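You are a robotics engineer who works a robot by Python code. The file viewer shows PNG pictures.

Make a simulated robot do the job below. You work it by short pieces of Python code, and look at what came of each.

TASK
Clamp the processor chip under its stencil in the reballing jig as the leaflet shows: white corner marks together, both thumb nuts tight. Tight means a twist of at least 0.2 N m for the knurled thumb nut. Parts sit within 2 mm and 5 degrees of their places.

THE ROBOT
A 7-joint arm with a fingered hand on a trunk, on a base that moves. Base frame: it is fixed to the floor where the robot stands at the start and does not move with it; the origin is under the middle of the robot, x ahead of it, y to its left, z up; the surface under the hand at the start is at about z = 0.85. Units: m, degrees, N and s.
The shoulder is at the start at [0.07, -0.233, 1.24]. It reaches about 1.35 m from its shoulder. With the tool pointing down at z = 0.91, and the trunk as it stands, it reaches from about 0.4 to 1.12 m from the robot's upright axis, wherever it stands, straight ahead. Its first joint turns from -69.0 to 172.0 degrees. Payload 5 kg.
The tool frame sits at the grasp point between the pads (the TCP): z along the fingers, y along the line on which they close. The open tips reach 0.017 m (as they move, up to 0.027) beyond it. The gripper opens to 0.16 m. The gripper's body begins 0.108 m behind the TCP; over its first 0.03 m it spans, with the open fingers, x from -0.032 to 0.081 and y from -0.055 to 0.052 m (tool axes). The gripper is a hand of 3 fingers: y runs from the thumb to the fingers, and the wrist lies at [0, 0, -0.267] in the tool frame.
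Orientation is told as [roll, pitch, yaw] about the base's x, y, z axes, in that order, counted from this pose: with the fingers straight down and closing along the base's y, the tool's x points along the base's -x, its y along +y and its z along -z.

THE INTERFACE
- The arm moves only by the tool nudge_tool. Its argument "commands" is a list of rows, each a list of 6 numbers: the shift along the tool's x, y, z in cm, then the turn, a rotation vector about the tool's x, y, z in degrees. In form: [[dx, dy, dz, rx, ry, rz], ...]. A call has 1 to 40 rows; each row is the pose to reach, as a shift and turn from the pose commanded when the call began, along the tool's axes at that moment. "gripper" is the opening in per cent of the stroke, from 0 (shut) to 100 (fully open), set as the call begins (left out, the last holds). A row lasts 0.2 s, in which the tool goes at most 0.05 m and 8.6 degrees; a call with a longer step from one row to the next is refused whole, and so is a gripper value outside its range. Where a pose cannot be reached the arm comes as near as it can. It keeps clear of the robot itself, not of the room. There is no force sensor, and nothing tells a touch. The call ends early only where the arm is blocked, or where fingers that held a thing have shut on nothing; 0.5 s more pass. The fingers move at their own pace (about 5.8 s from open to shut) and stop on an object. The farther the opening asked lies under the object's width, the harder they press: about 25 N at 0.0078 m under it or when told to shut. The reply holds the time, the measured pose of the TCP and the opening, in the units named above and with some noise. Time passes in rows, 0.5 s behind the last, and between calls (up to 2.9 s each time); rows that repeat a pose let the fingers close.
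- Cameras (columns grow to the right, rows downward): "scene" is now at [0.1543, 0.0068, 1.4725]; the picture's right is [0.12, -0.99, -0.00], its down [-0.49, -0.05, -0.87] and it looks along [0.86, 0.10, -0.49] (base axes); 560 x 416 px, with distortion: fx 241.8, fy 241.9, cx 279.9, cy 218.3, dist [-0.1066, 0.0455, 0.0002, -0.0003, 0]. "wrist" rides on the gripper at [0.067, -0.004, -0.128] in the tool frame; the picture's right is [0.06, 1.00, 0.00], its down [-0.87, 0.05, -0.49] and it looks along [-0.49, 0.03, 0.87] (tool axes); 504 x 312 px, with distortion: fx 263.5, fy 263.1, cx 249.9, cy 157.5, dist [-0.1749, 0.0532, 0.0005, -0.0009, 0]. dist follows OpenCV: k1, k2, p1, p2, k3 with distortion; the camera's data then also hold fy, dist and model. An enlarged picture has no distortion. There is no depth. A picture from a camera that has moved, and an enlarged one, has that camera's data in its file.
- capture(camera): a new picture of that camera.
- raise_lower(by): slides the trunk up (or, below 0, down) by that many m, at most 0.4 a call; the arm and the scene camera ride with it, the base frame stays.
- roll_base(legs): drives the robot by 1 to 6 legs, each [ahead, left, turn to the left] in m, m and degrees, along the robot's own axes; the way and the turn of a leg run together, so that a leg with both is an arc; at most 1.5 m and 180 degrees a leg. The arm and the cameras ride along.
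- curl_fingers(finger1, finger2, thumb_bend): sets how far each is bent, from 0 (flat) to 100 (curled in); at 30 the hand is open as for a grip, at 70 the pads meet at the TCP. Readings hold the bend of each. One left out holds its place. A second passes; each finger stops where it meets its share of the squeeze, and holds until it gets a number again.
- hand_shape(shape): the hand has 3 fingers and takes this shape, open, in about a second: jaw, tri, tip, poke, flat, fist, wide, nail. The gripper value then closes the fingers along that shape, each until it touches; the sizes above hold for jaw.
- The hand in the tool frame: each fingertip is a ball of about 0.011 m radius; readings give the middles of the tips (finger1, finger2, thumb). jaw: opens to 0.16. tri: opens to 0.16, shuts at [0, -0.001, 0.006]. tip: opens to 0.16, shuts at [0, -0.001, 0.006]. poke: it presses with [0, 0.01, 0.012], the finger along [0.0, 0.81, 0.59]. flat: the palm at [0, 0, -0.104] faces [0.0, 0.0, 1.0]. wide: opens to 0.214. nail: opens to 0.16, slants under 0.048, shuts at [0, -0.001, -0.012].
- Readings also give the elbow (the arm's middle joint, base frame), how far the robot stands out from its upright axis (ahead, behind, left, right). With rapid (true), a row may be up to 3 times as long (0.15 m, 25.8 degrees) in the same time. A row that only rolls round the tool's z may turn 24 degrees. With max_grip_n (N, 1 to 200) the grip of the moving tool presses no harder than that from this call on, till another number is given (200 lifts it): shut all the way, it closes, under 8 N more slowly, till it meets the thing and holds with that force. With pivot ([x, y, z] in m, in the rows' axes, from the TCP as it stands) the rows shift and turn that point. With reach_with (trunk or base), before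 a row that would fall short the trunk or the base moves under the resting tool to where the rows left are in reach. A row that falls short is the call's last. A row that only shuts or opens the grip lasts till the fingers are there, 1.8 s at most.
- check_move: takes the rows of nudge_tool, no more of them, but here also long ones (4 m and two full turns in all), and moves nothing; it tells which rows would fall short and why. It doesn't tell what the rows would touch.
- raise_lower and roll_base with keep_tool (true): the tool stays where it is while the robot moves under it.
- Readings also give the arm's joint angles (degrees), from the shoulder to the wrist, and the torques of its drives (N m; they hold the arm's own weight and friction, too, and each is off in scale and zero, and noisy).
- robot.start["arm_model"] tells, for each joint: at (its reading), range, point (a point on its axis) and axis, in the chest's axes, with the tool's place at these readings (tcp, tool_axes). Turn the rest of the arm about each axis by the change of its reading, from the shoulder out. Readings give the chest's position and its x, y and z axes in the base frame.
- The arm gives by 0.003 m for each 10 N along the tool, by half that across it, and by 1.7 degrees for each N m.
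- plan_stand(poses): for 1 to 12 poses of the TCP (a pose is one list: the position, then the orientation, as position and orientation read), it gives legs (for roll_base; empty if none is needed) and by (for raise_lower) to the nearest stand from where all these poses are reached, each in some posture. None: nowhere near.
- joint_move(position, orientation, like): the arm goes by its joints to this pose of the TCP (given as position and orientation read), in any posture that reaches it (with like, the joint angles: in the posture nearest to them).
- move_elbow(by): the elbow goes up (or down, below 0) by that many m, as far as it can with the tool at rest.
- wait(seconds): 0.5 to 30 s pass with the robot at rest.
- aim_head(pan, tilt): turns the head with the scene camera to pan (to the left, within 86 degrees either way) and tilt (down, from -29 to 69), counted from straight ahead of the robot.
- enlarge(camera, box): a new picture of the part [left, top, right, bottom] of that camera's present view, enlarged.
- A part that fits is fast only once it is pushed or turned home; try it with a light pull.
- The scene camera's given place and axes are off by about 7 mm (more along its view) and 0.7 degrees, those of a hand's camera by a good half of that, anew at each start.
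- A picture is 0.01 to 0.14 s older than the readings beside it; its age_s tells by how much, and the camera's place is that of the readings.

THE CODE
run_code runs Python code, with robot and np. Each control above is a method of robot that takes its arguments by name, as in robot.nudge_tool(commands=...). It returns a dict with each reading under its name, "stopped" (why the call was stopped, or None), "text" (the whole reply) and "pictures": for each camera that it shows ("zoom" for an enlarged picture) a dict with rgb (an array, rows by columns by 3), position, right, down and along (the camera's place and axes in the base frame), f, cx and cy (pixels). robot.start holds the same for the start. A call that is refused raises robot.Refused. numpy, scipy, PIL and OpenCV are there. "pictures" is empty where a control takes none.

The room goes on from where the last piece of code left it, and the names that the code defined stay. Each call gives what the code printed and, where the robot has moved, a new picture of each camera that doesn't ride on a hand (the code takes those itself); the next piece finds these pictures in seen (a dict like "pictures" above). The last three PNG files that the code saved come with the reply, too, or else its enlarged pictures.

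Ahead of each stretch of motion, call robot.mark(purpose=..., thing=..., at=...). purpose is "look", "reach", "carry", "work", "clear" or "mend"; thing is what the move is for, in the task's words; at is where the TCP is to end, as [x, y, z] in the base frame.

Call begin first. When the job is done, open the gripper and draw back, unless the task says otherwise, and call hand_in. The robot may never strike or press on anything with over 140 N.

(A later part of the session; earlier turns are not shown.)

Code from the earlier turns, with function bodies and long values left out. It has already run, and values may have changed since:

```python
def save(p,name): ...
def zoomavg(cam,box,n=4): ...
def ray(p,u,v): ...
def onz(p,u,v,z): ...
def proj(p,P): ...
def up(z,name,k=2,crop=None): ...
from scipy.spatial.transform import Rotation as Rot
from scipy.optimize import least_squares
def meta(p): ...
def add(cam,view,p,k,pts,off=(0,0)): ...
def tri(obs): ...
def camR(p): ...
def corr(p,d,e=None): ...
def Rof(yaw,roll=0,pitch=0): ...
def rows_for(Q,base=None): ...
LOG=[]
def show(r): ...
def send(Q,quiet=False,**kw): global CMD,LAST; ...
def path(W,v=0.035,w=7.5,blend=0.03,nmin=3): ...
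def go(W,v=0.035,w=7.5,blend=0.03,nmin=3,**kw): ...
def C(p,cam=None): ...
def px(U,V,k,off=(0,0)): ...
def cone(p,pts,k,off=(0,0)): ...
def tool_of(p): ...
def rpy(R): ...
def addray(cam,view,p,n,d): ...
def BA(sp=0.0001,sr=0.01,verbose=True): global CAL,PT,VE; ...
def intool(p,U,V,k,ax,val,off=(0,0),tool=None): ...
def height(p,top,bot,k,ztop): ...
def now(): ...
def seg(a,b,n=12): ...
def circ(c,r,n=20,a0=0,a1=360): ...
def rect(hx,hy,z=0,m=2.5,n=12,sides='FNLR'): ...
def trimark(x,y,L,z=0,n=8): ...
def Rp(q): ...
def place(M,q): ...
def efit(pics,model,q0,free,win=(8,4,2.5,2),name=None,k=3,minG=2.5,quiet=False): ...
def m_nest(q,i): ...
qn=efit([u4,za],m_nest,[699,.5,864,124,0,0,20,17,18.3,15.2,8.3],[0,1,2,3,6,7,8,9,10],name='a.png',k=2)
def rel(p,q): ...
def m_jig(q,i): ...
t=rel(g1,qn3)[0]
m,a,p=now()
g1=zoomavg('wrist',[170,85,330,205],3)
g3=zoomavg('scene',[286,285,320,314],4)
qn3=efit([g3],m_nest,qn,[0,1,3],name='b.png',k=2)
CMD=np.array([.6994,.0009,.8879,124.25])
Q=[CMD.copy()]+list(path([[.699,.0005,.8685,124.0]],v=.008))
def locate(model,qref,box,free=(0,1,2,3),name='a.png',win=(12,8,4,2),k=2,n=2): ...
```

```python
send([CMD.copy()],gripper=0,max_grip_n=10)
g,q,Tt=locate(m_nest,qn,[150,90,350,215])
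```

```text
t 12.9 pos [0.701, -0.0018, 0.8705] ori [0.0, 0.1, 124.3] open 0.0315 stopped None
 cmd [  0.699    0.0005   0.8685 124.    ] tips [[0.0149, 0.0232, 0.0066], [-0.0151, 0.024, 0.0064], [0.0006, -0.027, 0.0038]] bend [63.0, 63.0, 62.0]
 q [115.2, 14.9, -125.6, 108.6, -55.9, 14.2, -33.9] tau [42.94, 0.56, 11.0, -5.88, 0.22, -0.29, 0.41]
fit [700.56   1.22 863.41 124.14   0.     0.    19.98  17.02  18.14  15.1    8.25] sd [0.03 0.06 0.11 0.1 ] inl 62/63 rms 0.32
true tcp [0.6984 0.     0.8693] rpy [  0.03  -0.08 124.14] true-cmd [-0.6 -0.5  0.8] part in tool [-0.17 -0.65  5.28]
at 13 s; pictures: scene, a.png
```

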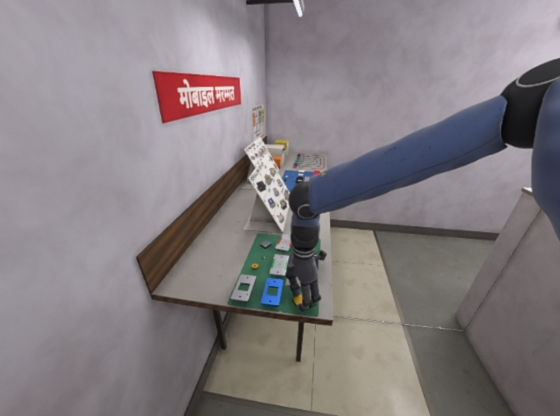

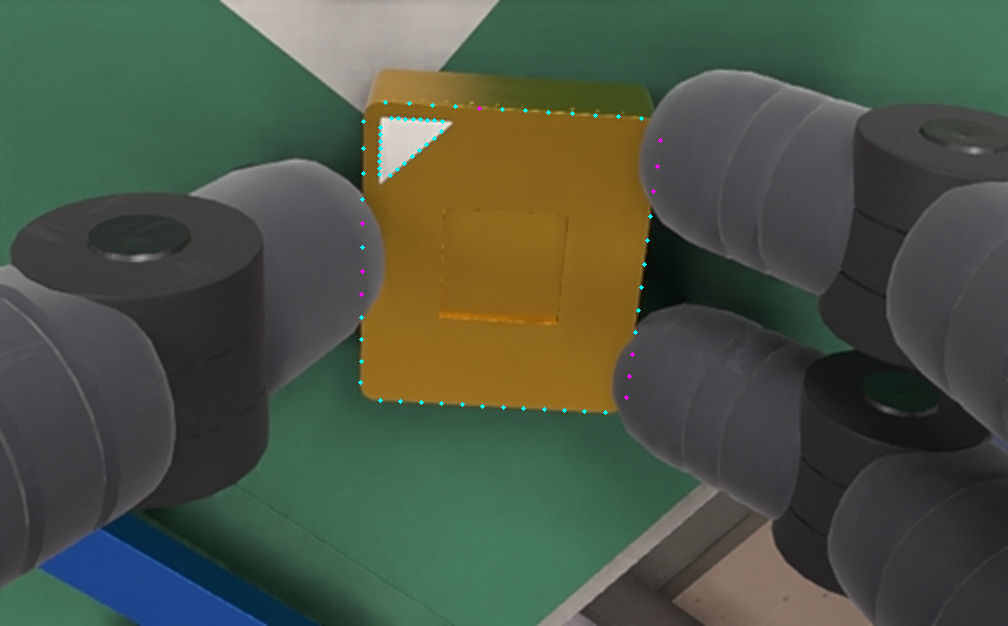

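```python
robot.mark(purpose='carry',thing='gold chip nest',at=[0.8654,-0.0296,0.888])
tin,Rin=rel(g,q)
def expect(p,tin,Rin,shape):
    T,R=tool_of(p); e=Rot.from_matrix(R@Rin).as_euler('xyz',degrees=True)
    return np.r_[T*1000+R@tin,e[2],e[0],e[1],shape]
r=go([CMD+[0,0,.012,0]],v=.008,nmin=2)
g=zoomavg('wrist',[150,90,350,215],1)
q=efit([g],m_nest,expect(g,tin,Rin,qn[6:]),[0,1,2,3,4,5],win=(16,10,6,3,2),name='a.png',k=2)
t=rel(g,q)[0]; print(t)
if not r['stopped'] and abs(t[2]-tin[2])<1.5 and abs(q[4])<6:
    go([[.715,-.004,.937,110],[.8654,-.0290,.937,-2.9],[.8654,-.0290,.892,-2.9]],w=8.3,blend=.03)
    m,a,p=now(); print(m,a,m-CMD); up(p,'b.png',3)
```

```text
t 13.8 pos [0.6996, -0.001, 0.8807] ori [0.0, 0.0, 124.3] open 0.0252 stopped None
 cmd [  0.699    0.0005   0.8805 124.    ] tips [[0.0146, 0.0177, 0.0055], [-0.0143, 0.0182, 0.0047], [0.0006, -0.0204, 0.0031]] bend [67.0, 67.0, 64.0]
 q [115.8, 15.2, -125.2, 108.8, -56.3, 14.9, -33.9] tau [44.43, -0.03, 11.67, -7.12, 0.0, 0.01, 0.38]
fit [706.94  -7.3  892.   127.1   15.68  13.74  19.98  17.02  18.14  15.1    8.25] sd [0.08 0.1  0.27 0.28 0.53 0.18] inl 26/35 rms 0.32
[  9.25883988  -1.22228078 -13.55085038]
at 14 s; pictures: scene, a.png
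```

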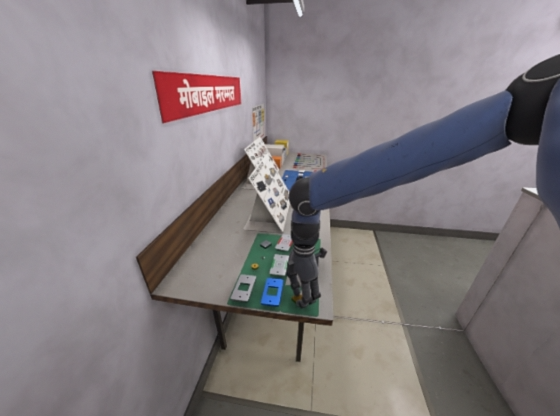

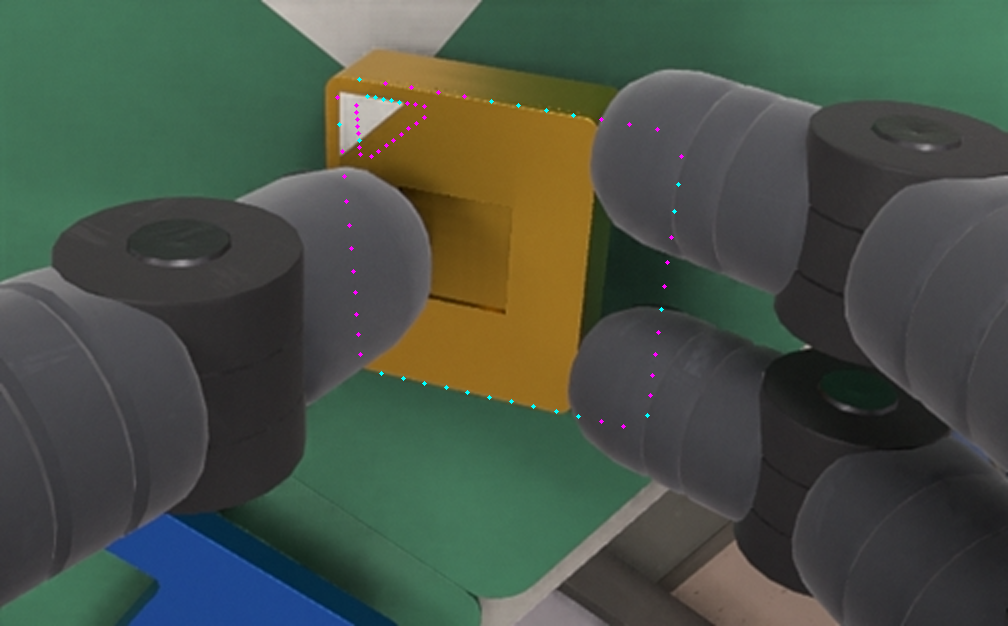

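```python
m,a,p=now(); print(m,a)
g1=zoomavg('wrist',[150,85,350,215],1); up(g1,'a.png',3); g3=zoomavg('scene',[286,285,320,314],1); up(g3,'b.png',2)
```

```text
[  0.70072001  -0.00031434   0.87845361 124.20767369] [ -0.02964227  -0.04756092 124.20767369]
at 14 s; pictures: a.png, b.png
```

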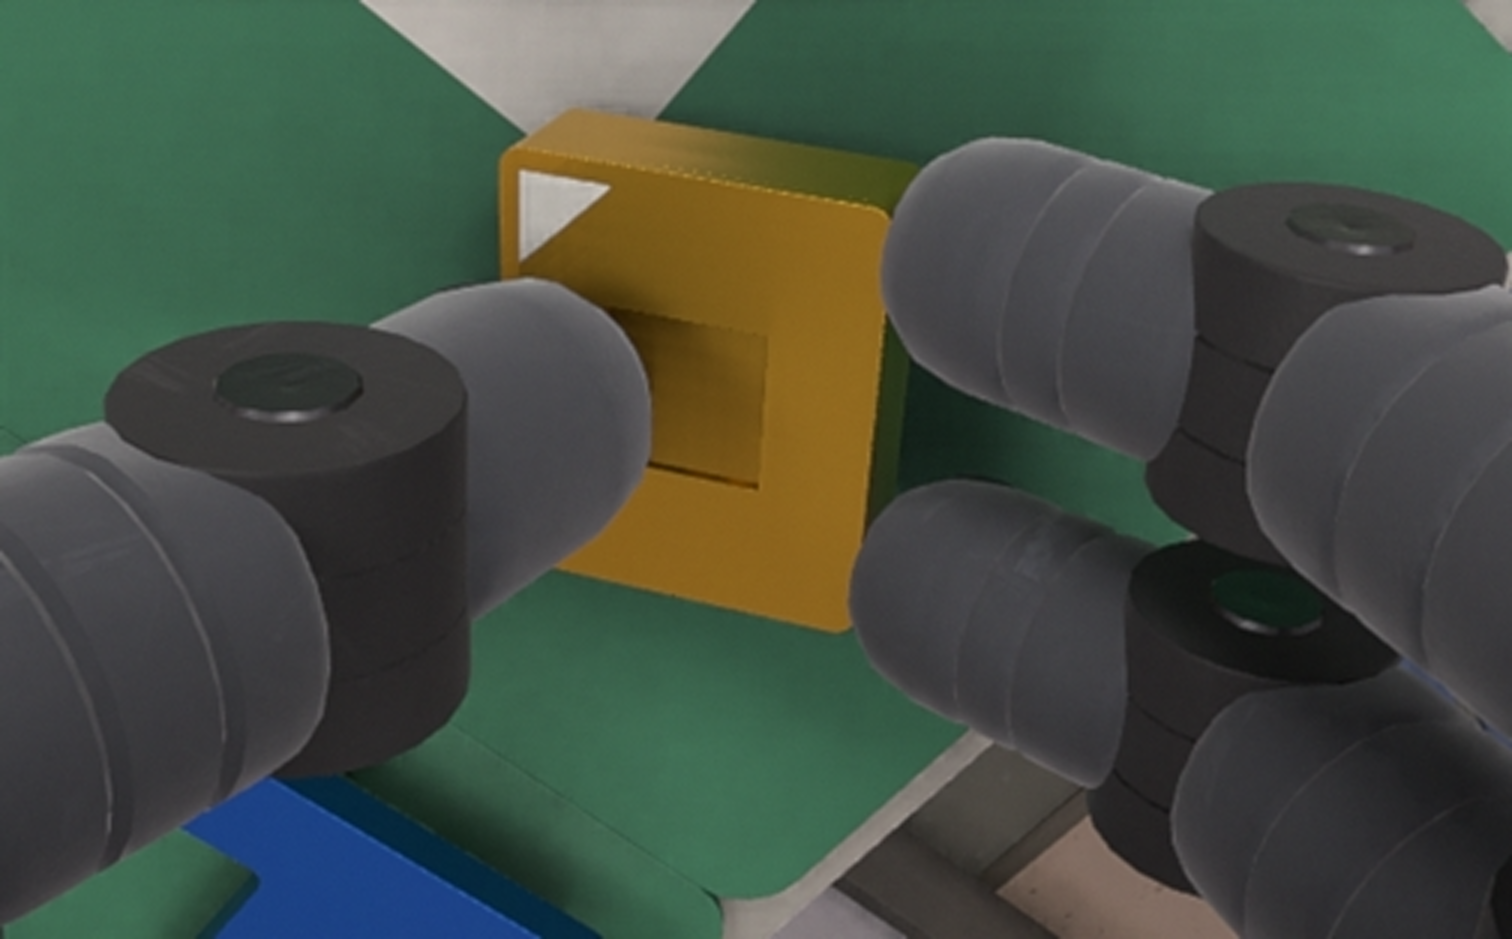

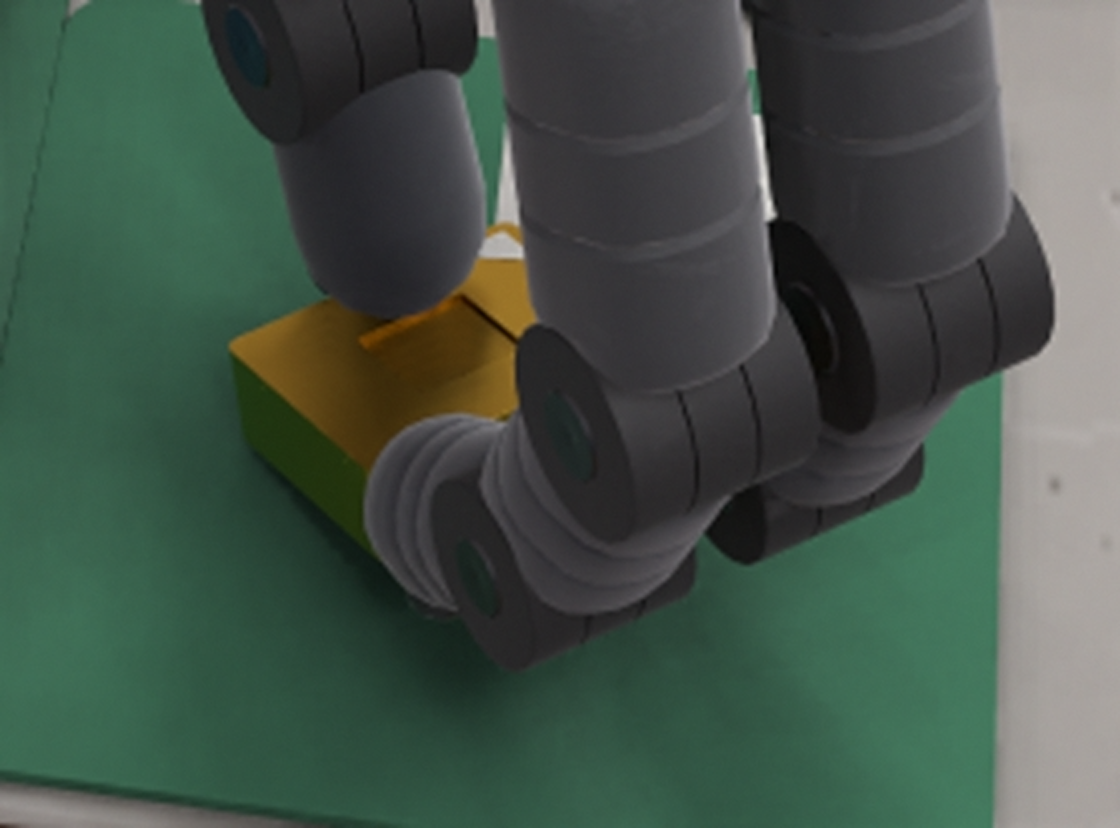

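```python
def pnp(p,obj,uv,k,q0):
    c=C(p); uv=np.array([px(U,V,k) for U,V in uv]); obj=np.array(obj,float)
    s=least_squares(lambda q:(proj(c,(obj@Rp(q).T+q[:3])/1000)-uv).ravel(),q0); return s.x
q6=pnp(g1,[(-18.14,-15.1,0),(-9.9,-15.1,0),(-18.14,-6.85,0),(-20,17,0),(20,17,0),(-20,-17,0)],[(520,170),(520,262),(611,186),(893,209),(858,636),(500,146)],3,[700,0,868,124,20,0])
q=efit([g1],m_nest,np.r_[q6,qn[6:]],range(6),win=(4,2,2))
t_,R_=rel(g1,q); print(t_)
T,R=tool_of(g1)
for pts,x in (([(882,265),(893,215),(925,168),(985,140),(895,320),(930,368)],.015),([(850,598),(862,548),(900,498),(955,481),(865,650)],-.015),([(651,410),(638,350),(600,303),(540,279),(640,480),(608,527)],0)):
    o,d,s=cone(C(g1),pts,3); o=R.T@(o-T); d=R.T@d; L=(x-o[0])/d[0]; P=(o+L*d)*1000; print(P.round(1),round(L*s*1000,1),'in nest',(R_.T@(P-t_)).round(1))
print('hubs',intool(g1,1350,228,3,0,.0275),intool(g1,289,385,3,0,.014))
```

```text
fit [706.22   3.91 869.01 124.42  17.58   0.57  19.98  17.02  18.14  15.1    8.25] sd [0.05 0.09 0.23 0.27 0.53 0.31] inl 59/60 rms 0.31
[-0.3895065  -6.91823579  9.4475153 ]
[15.  19.   5.8] 10.3 in nest [-15.3  25.8  -4.5]
[-15.   18.8   3.9] 10.0 in nest [14.6 26.2 -2.4]
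[  0.  -20.9   3. ] 11.9 in nest [ -0.5 -11.4  10.3]
hubs [ 0.0275      0.03775841 -0.01597544] [ 0.014      -0.03267993 -0.02176624]
at 14 s; pictures: none, as the robot has not moved
```

```python
r=robot.wait(seconds=1.5); show(r)
g2=zoomavg('wrist',[150,85,350,215],2)
q2=efit([g2],m_nest,q,range(6),win=(10,6,3,2),name='a.png',k=3); print(rel(g2,q2)[0])
```

```text
t 15.3 pos [0.6995, -0.0011, 0.881] ori [0.0, 0.0, 124.3] open 0.0201 stopped None
 cmd [  0.699    0.0005   0.8805 124.    ] tips [[0.015, 0.0167, 0.0045], [-0.0146, 0.0178, 0.0048], [0.0005, -0.0206, 0.0037]] bend [67.0, 67.0, 65.0]
 q [115.8, 15.2, -125.2, 108.8, -56.3, 14.9, -33.9] tau [44.26, 0.79, 11.68, -6.45, 0.03, -0.03, 0.42]
fit [706.17   5.21 865.65 121.57  11.58  -1.55  19.98  17.02  18.14  15.1    8.25] sd [0.1  0.21 0.54 0.2  0.7  0.59] inl 52/63 rms 0.44
[-1.53340557 -7.69473118 13.1019669 ]
at 15 s; pictures: scene, a.png
```

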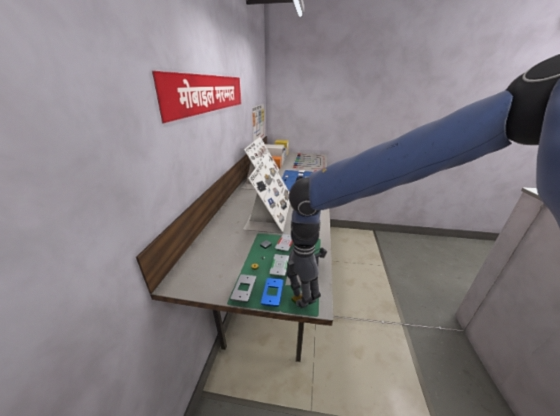

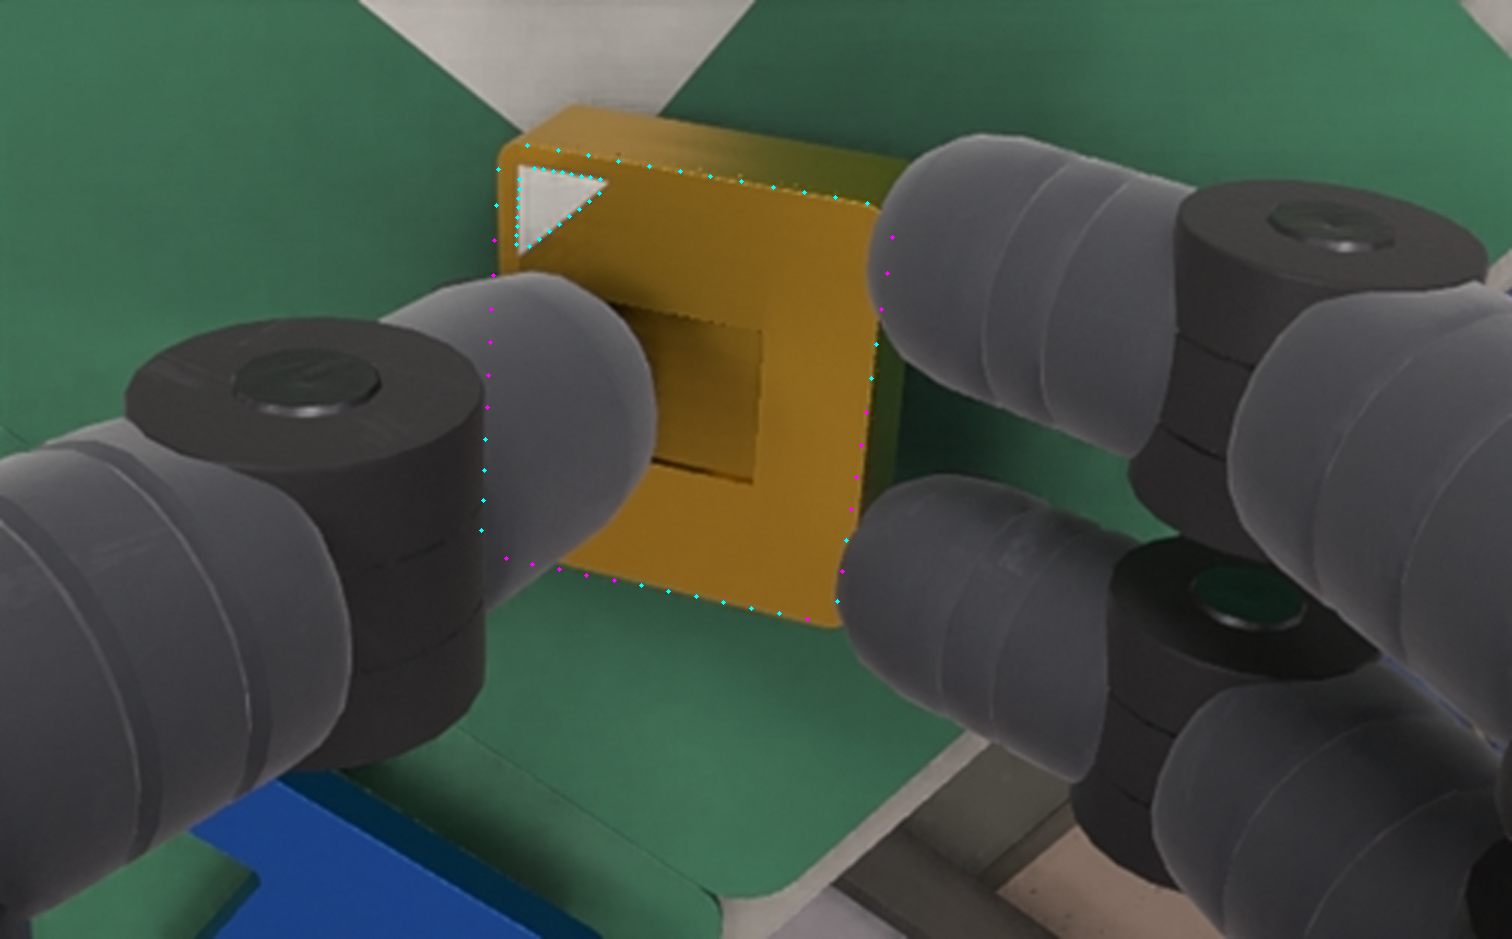

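```python
def Rcmd(q): return Rof(q[3])@Rot.from_euler('xy',[q[4],q[5]],degrees=True).as_matrix()
def full(q,b=None):
    b=CMD if b is None else b
    q=np.array(q,float); return np.r_[q,b[len(q):]]
CMD=np.r_[CMD[:4],0,0]
def rows_for(Q,base=None):
    b=CMD if base is None else base
    R=Rcmd(b); out=[]
    for q in Q:
        q=full(q,b); d=R.T@(q[:3]-b[:3])*100
        rv=Rot.from_matrix(R.T@Rcmd(q)).as_rotvec(degrees=True); want=-(q[3]-b[3]); n=np.linalg.norm(rv)
        if n>1e-9 and abs(rv[2]-want)>90: rv=rv/n*(n-360)
        out.append([*map(float,d),*map(float,rv)])
    return out
def send(Q,quiet=False,**kw):
    global CMD,LAST
    r=robot.nudge_tool(commands=rows_for(Q),**kw); CMD=full(Q[-1]); LAST=r
    LOG.append((CMD.copy(),{k:v for k,v in r.items() if k!='pictures'}))
    if not quiet: show(r)
    return r
def path(W,v=0.035,w=7.5,blend=0.03,nmin=3):
    k=v/w; K=np.array([1,1,1,k,k,k]); P=[CMD]
    for q in W: P.append(full(q,P[-1]))
    P=np.array(P)*K; pts=[P[0]]
    for i in range(1,len(P)-1):
        a,b=P[i-1]-P[i],P[i+1]-P[i]; la,lb=np.linalg.norm(a),np.linalg.norm(b)
        A=P[i]+a/la*min(blend,la*.5); B=P[i]+b/lb*min(blend,lb*.5)
        pts+=[(1-t)**2*A+2*t*(1-t)*P[i]+t*t*B for t in np.linspace(0,1,15)]
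    pts=np.array(pts+[P[-1]]); s=np.r_[0,np.cumsum(np.linalg.norm(np.diff(pts,axis=0),axis=1))]
    n=nmin
    while True:
        i=np.arange(n); wt=np.minimum(np.minimum(i+1,n-i),3.)
        if s[-1]*wt.max()/wt.sum()<=v: break
        n+=1
    u=np.cumsum(wt)/wt.sum()*s[-1]
    return np.array([np.interp(u,s,pts[:,j]) for j in range(6)]).T/K
def D(x=0,y=0,z=0,yaw=0,tx=0,ty=0): return CMD+np.array([x/1000,y/1000,z/1000,yaw,tx,ty])
def Dt(x=0,y=0,z=0,yaw=0,tx=0,ty=0):
    d=Rof(CMD[3])@np.array([x,y,0.]); return D(d[0],d[1],z,yaw,tx,ty)
robot.mark(purpose='mend',thing='gold chip nest',at=[0.702,0.003,0.869])
send([Dt(0,-.5,-.3),Dt(0,-1.2,-1),Dt(0,-2,-2,tx=-.5),Dt(0,-3,-3.5,tx=-1),Dt(0,-3.7,-5,tx=-1.5),Dt(0,-4,-6,tx=-2)],gripper=27)
g,q,Tt=locate(m_nest,np.r_[703.5,2.5,qn[2:]],[150,90,350,215],win=(16,12,8,4,2))
g3=zoomavg('scene',[286,285,320,314],3); qs=efit([g3],m_nest,np.r_[q[:2],qn[2],q[3:]],[0,1],name='b.png',k=2)
```

```text
t 17.7 pos [0.7032, 0.0, 0.8761] ori [2.0, 0.1, 123.7] open 0.0432 stopped None
 cmd [  0.7023   0.0027   0.8745 124.      -2.       0.    ] tips [[0.0152, 0.0314, 0.0069], [-0.0148, 0.0309, 0.0058], [-0.0007, -0.0325, 0.0041]] bend [60.0, 60.0, 59.0]
 q [115.3, 14.0, -125.4, 106.9, -57.2, 16.9, -34.2] tau [44.77, 0.95, 11.31, -6.59, 0.01, 0.09, 0.41]
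fit [703.1    1.32 863.55 124.16   0.     0.    19.98  17.02  18.14  15.1    8.25] sd [0.02 0.03 0.07 0.05] inl 69/72 rms 0.23
true tcp [0.7035 0.0017 0.8744] rpy [  2.     0.04 123.61] true-cmd [ 1.2 -1.  -0.1] part in tool [-0.67 -0.78 10.4 ]
fit [702.2    3.19 864.01 124.16   0.     0.    19.98  17.02  18.14  15.1    8.25] sd [0.03 0.03] inl 41/42 rms 0.31
at 18 s; pictures: scene, a.png, b.png
```

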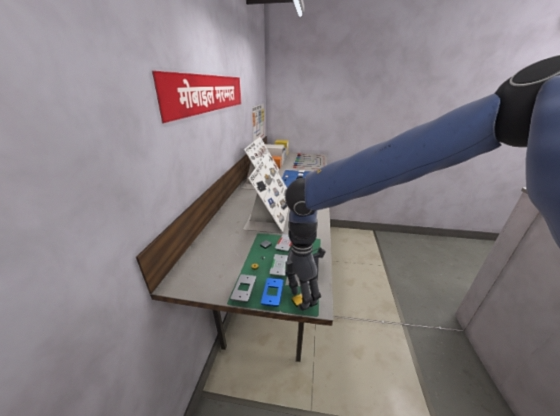

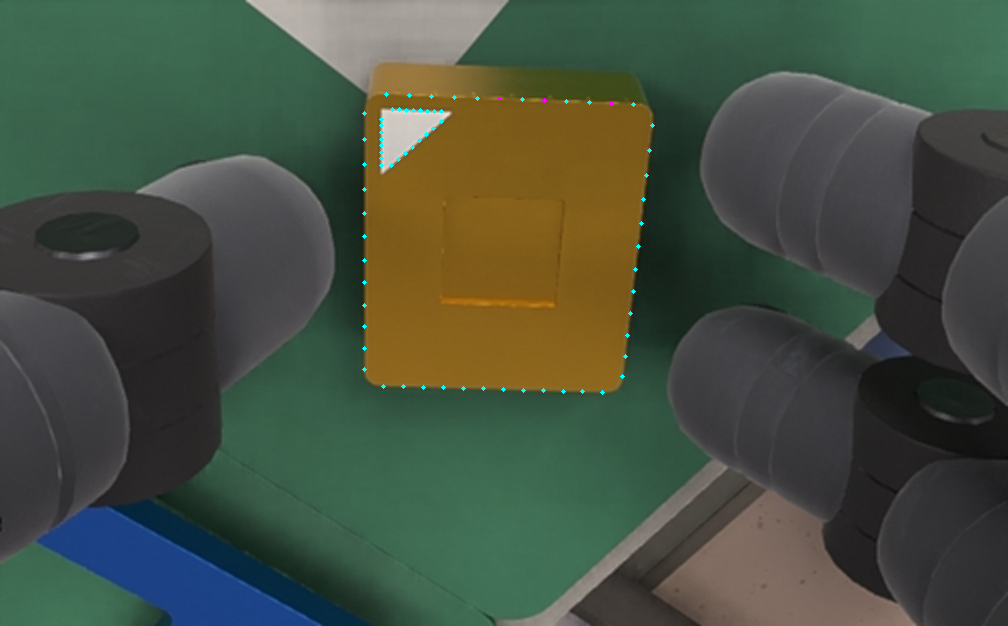

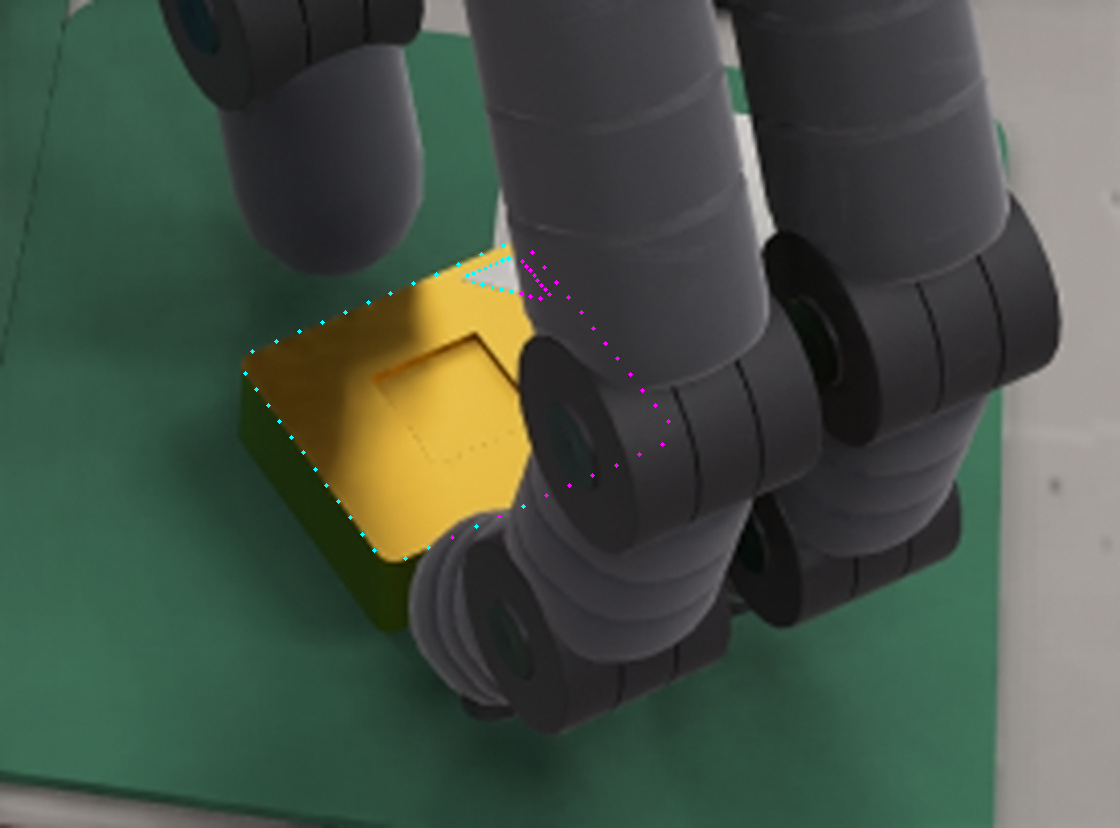

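```python
qn=np.r_[702.2,3.1,864.0,124.16,qn[4:]]
go([Dt(-.7,-.8,-7.2,.4)],v=.005,nmin=2)
g,q,Tt=locate(m_nest,qn,[150,90,350,215])
send([CMD.copy()],gripper=0,max_grip_n=5)
g,q,Tt=locate(m_nest,qn,[150,90,350,215],k=3)
```

```text
t 18.4 pos [0.7039, 0.0019, 0.8704] ori [1.6, 0.2, 124.2] open 0.0417 stopped None
 cmd [  0.7026   0.0038   0.8673 124.4     -2.       0.    ] tips [[0.0152, 0.0314, 0.0069], [-0.0148, 0.0309, 0.0058], [0.0002, -0.0317, 0.0038]] bend [60.0, 60.0, 59.0]
 q [114.9, 13.9, -125.5, 106.7, -57.0, 16.3, -34.7] tau [41.34, -0.3, 9.92, -4.82, 0.29, 0.23, 0.44]
fit [702.71   2.36 864.05 124.23   0.     0.    19.98  17.02  18.14  15.1    8.25] sd [0.02 0.03 0.06 0.05] inl 68/72 rms 0.21
true tcp [0.703  0.0034 0.87  ] rpy [  1.6    0.   124.16] true-cmd [ 0.4 -0.3  2.7] part in tool [-0.19  0.69  6.03]
t 19.8 pos [0.7058, 0.0042, 0.871] ori [1.4, 0.0, 124.3] open 0.0313 stopped None
 cmd [  0.7026   0.0038   0.8673 124.4     -2.       0.    ] tips [[0.015, 0.0227, 0.0052], [-0.0145, 0.024, 0.0068], [-0.0003, -0.0292, 0.0052]] bend [64.0, 64.0, 61.0]
 q [114.9, 14.0, -125.4, 106.8, -56.8, 16.1, -34.7] tau [39.69, -0.76, 8.76, -3.03, -0.92, 1.41, 0.33]
fit [704.48   4.25 863.54 125.45   0.     0.    19.98  17.02  18.14  15.1    8.25] sd [0.05 0.08 0.17 0.13] inl 39/39 rms 0.32
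true tcp [0.7023 0.0031 0.8701] rpy [  1.38  -0.02 124.15] true-cmd [-0.3 -0.7  2.8] part in tool [-0.11 -0.07  6.12]
at 20 s; pictures: scene, a.png
```

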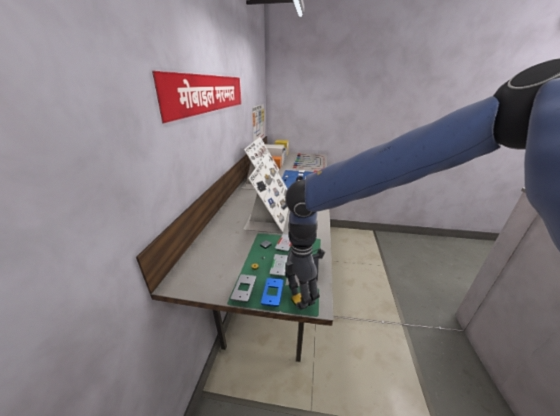

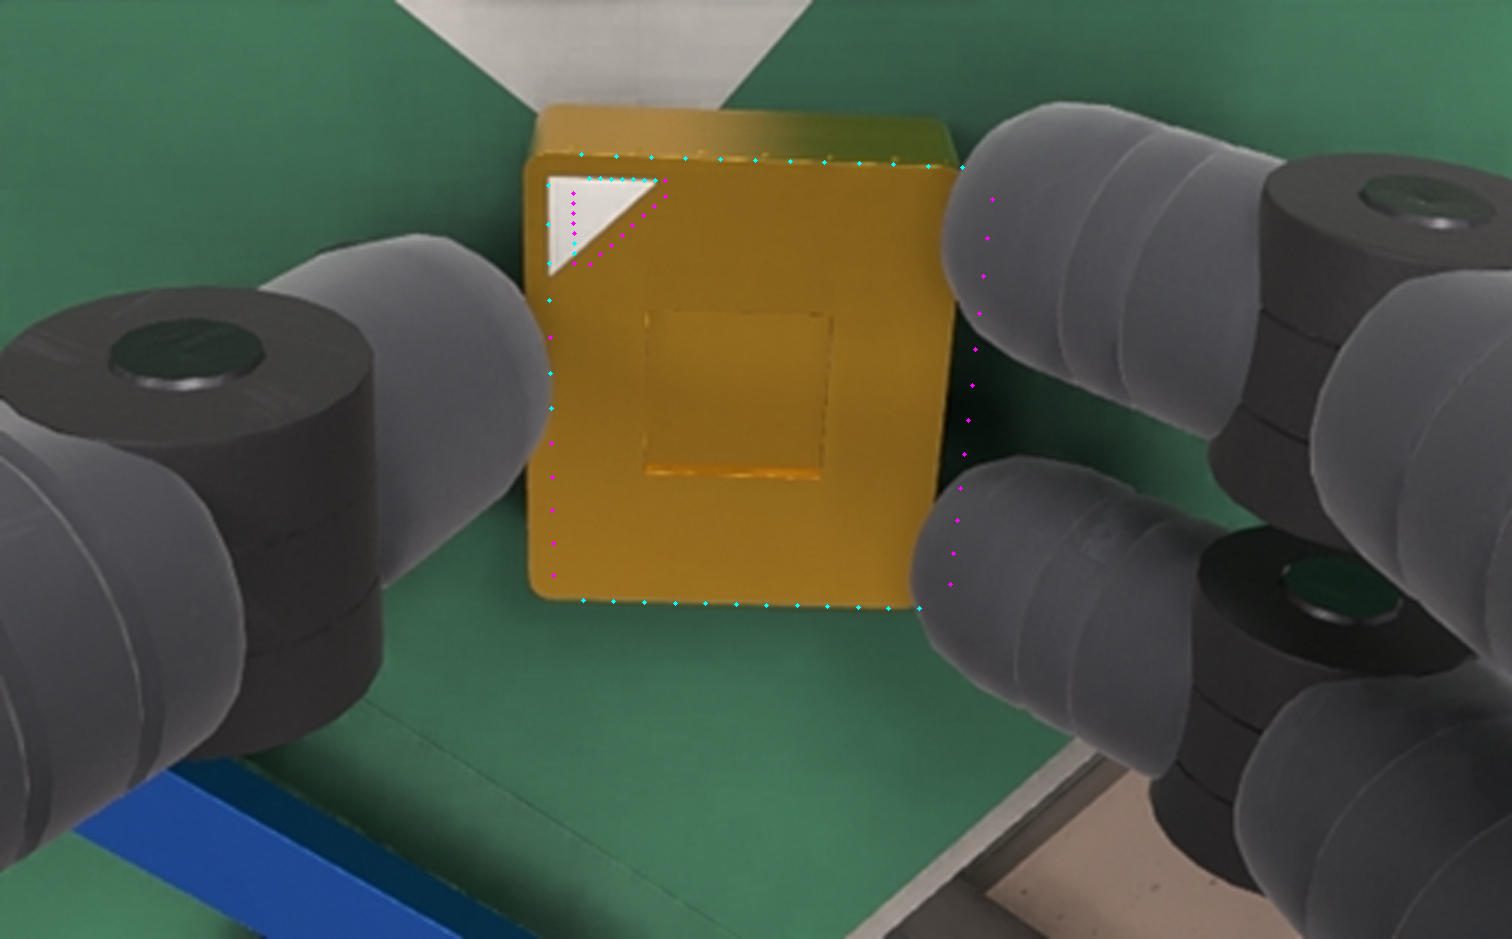

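```python
q=efit([g],m_nest,q+np.r_[1.6,1.1,np.zeros(9)],range(6),win=(5,3,2)); tin,Rin=rel(g,q); print(tin)
robot.mark(purpose='carry',thing='gold chip nest',at=[0.8654,-0.0296,0.888])
r=send([D(z=1.5),D(z=3),D(z=4.5),D(z=6.5),D(z=9)])
g=zoomavg('wrist',[150,90,350,215],1)
q=efit([g],m_nest,expect(g,tin,Rin,qn[6:]),range(6),win=(6,4,3,2),name='a.png',k=3); print(rel(g,q)[0])
```

```text
fit [706.1    5.43 863.56 125.08  -0.27   0.21  19.98  17.02  18.14  15.1    8.25] sd [0.03 0.05 0.13 0.06 0.22 0.14] inl 60/64 rms 0.22
[-0.17466371 -2.06936833  6.04034421]
t 21.3 pos [0.7046, 0.0032, 0.8759] ori [1.9, 0.0, 124.2] open 0.0265 stopped None
 cmd [  0.7026   0.0038   0.8763 124.4     -2.       0.    ] tips [[0.0148, 0.0197, 0.0052], [-0.0152, 0.0207, 0.0051], [0.0003, -0.0243, 0.0043]] bend [65.0, 65.0, 63.0]
 q [115.3, 13.9, -125.2, 106.6, -57.4, 17.2, -34.8] tau [44.68, 0.09, 11.42, -7.14, -0.04, -0.29, 0.37]
fit [705.15   3.96 873.16 126.35  10.87  -0.84  19.98  17.02  18.14  15.1    8.25] sd [0.05 0.06 0.18 0.21 0.47 0.29] inl 28/30 rms 0.18
[ 0.25736937 -2.1290491   3.91915251]
at 21 s; pictures: scene, a.png
```

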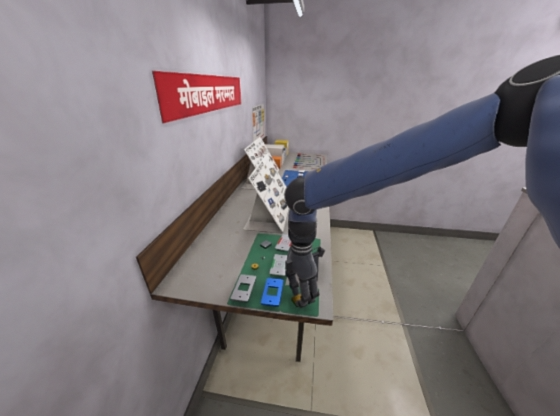

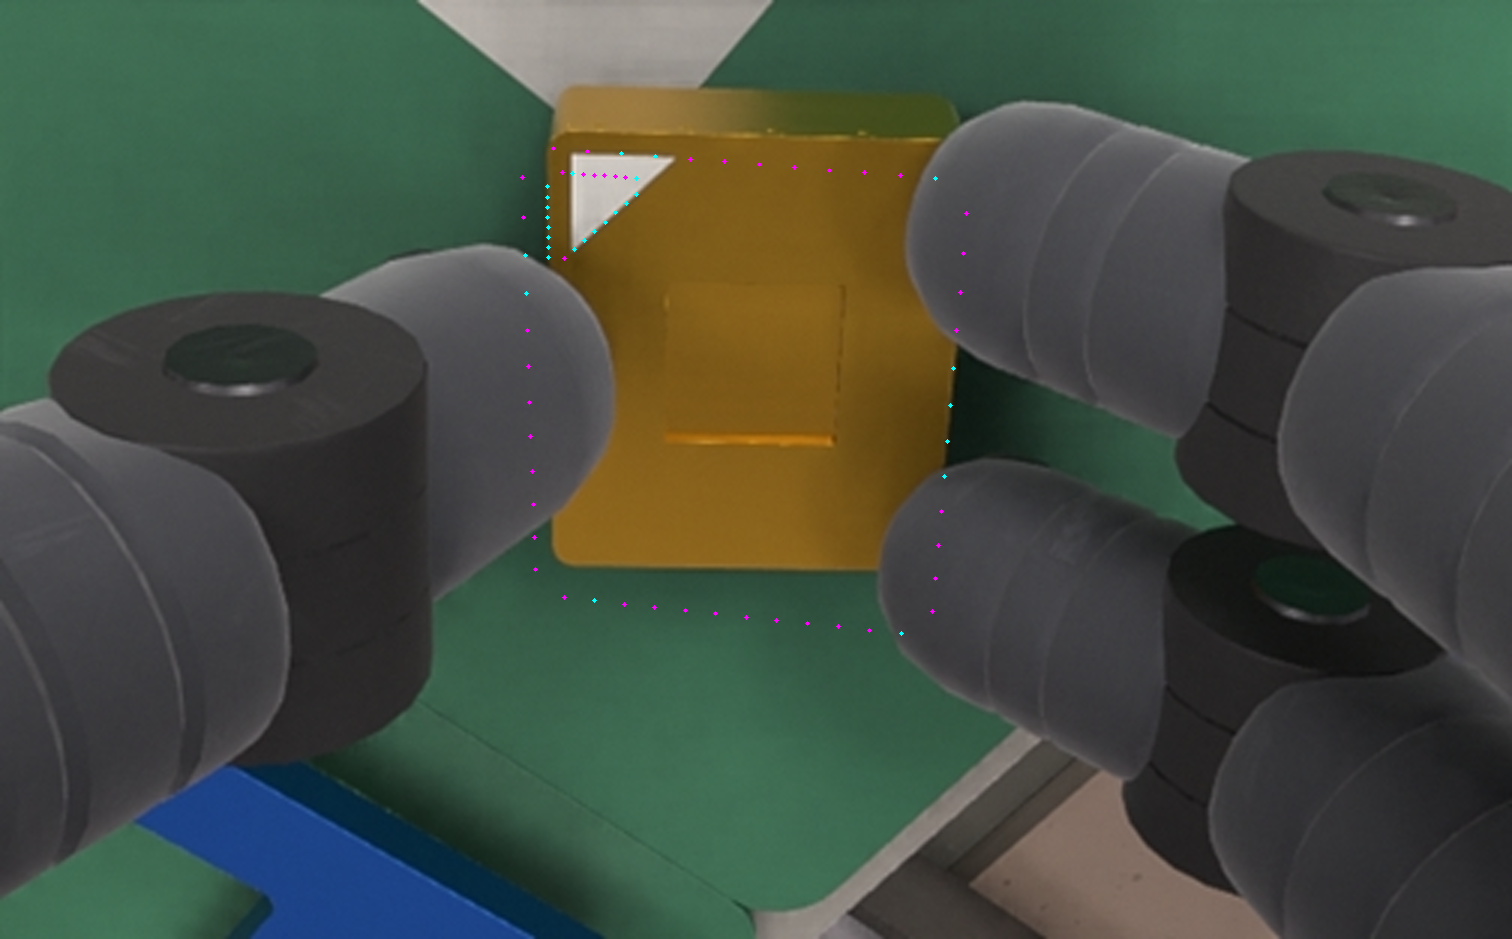

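```python
q=efit([g],m_nest,np.r_[704.5,4.5,864,126,0,0,qn[6:]],range(4),win=(8,5,3,2)); print(rel(g,q)[0])
for i in range(3):
    r=robot.wait(seconds=0.5); show(r)
    g=zoomavg('wrist',[150,90,350,215],1)
    q=efit([g],m_nest,q,range(4),win=(8,5,3,2),name='a.png',k=3); print(rel(g,q)[0])
```

```text
fit [703.41   3.5  864.76 125.75   0.     0.    19.98  17.02  18.14  15.1    8.25] sd [0.03 0.04 0.09 0.09] inl 52/57 rms 0.23
[-0.32559381 -0.73197838 12.37410945]
t 21.8 pos [0.705, 0.0034, 0.8785] ori [1.9, 0.1, 124.2] open 0.0234 stopped None
 cmd [  0.7026   0.0038   0.8763 124.4     -2.       0.    ] tips [[0.0144, 0.019, 0.0047], [-0.0148, 0.0197, 0.0063], [0.0001, -0.0219, 0.0038]] bend [66.0, 66.0, 64.0]
 q [115.3, 13.9, -125.2, 106.6, -57.5, 17.2, -34.8] tau [43.94, -0.02, 11.27, -7.09, 0.07, -0.16, 0.35]
fit [703.74   4.45 863.99 125.53   0.     0.    19.98  17.02  18.14  15.1    8.25] sd [0.03 0.05 0.11 0.09] inl 50/53 rms 0.25
[-0.53193429 -0.49509719 13.14829223]
t 22.3 pos [0.705, 0.0034, 0.879] ori [2.1, 0.2, 124.2] open 0.0208 stopped None
 cmd [  0.7026   0.0038   0.8763 124.4     -2.       0.    ] tips [[0.0151, 0.0183, 0.0062], [-0.0148, 0.018, 0.006], [-0.0004, -0.0201, 0.0037]] bend [67.0, 66.0, 65.0]
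 q [115.3, 13.9, -125.2, 106.6, -57.5, 17.3, -34.9] tau [43.61, -0.31, 10.8, -7.38, 0.31, -0.58, 0.49]
fit [703.82   4.43 864.02 125.55   0.     0.    19.98  17.02  18.14  15.1    8.25] sd [0.03 0.05 0.12 0.12] inl 50/53 rms 0.26
[-0.49933215 -0.62966313 13.60722351]
t 22.8 pos [0.7033, 0.0024, 0.8796] ori [2.1, 0.2, 124.2] open 0.0208 stopped None
 cmd [  0.7026   0.0038   0.8763 124.4     -2.       0.    ] tips [[0.0151, 0.0183, 0.0062], [-0.0153, 0.0189, 0.0046], [0.0005, -0.0195, 0.0034]] bend [67.0, 66.0, 65.0]
 q [115.4, 13.9, -125.2, 106.6, -57.5, 17.3, -34.8] tau [43.43, -0.33, 10.71, -7.29, 0.39, -0.62, 0.44]
fit [704.54   4.58 864.99 125.5    0.     0.    19.98  17.02  18.14  15.1    8.25] sd [0.03 0.05 0.11 0.1 ] inl 50/53 rms 0.25
[-0.53543842 -0.81249238 13.73241677]
at 23 s; pictures: scene, a.png
```

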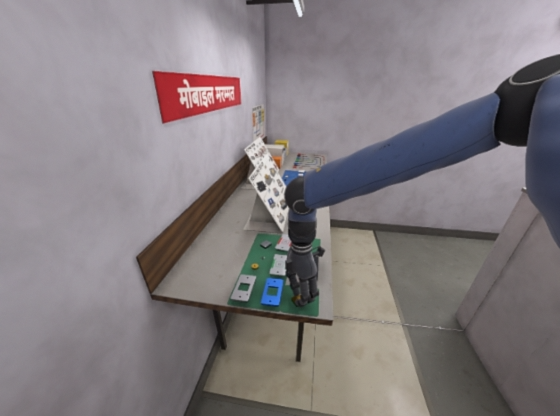

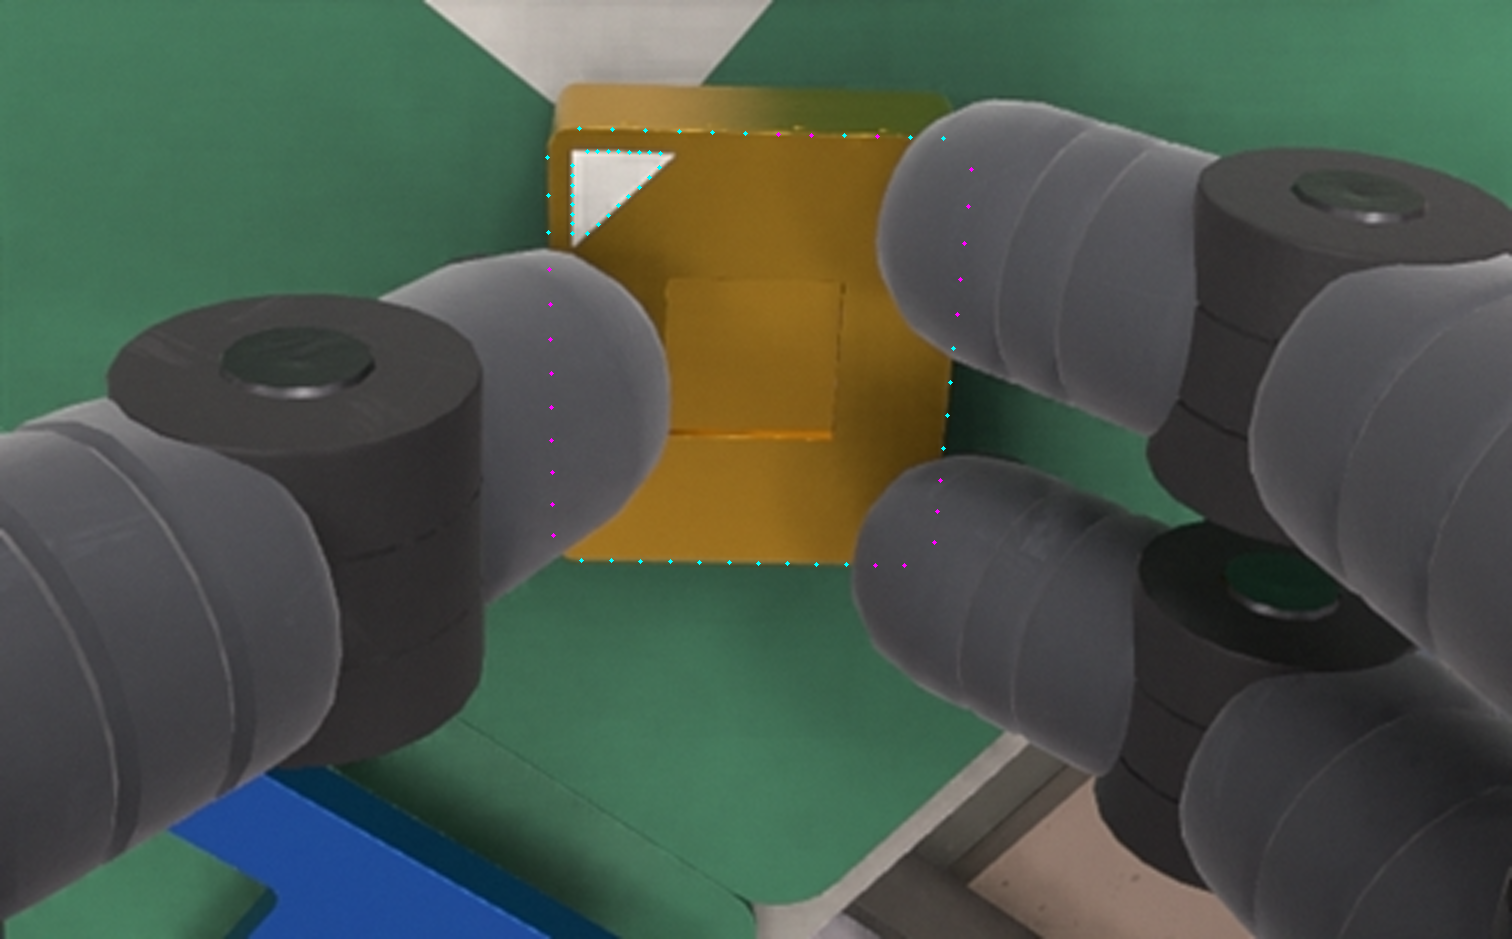

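```python
robot.mark(purpose='mend',thing='gold chip nest',at=[0.7035,0.0047,0.869])
send([CMD.copy()]+list(path([Dt(-.4,-.5,-7.7,1.1)],v=.005,nmin=2)),gripper=25)
qn=np.r_[703.6,4.2,864.0,125.5,qn[4:]]
g,q,Tt=locate(m_nest,qn,[150,90,350,215],win=(6,4,3,2))
send([CMD.copy()]*8,gripper=0,max_grip_n=200)
g,q,Tt=locate(m_nest,qn+np.r_[1,.7,np.zeros(9)],[150,90,350,215],win=(6,4,3,2),k=3)
```

```text
t 24.2 pos [0.7051, 0.003, 0.873] ori [1.8, -0.1, 125.1] open 0.0392 stopped None
 cmd [  0.7028   0.0044   0.8686 125.5     -2.       0.    ] tips [[0.0153, 0.0298, 0.0068], [-0.015, 0.0306, 0.0063], [-0.0011, -0.031, 0.0054]] bend [60.0, 60.0, 60.0]
 q [115.3, 13.6, -126.1, 106.6, -56.3, 16.9, -35.5] tau [41.62, -0.42, 10.46, -3.39, 0.47, 0.96, 0.35]
fit [702.8    4.57 863.97 125.55   0.     0.    19.98  17.02  18.14  15.1    8.25] sd [0.02 0.03 0.07 0.05] inl 68/72 rms 0.22
true tcp [0.7041 0.0042 0.8708] rpy [  1.83  -0.17 125.1 ] true-cmd [ 1.4 -0.2  2.2] part in tool [-0.28  0.22  6.84]
t 26.8 pos [0.705, 0.0033, 0.8763] ori [1.7, -0.1, 125.2] open 0.0231 stopped None
 cmd [  0.7028   0.0044   0.8686 125.5     -2.       0.    ] tips [[0.0152, 0.017, 0.0034], [-0.015, 0.0179, 0.0039], [0.0005, -0.0173, 0.0023]] bend [67.0, 67.0, 65.0]
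 q [115.5, 13.7, -125.9, 106.5, -56.4, 17.2, -35.7] tau [34.69, -1.08, 6.18, -2.96, -0.21, -0.11, 0.42]
fit [705.55   4.71 863.21 125.18   0.     0.    19.98  17.02  18.14  15.1    8.25] sd [0.03 0.05 0.13 0.09] inl 53/54 rms 0.29
true tcp [0.7034 0.0044 0.8759] rpy [  1.72  -0.17 125.17] true-cmd [ 0.6 -0.   7.3] part in tool [ 0.27 -1.64 11.83]
at 27 s; pictures: scene, a.png
```

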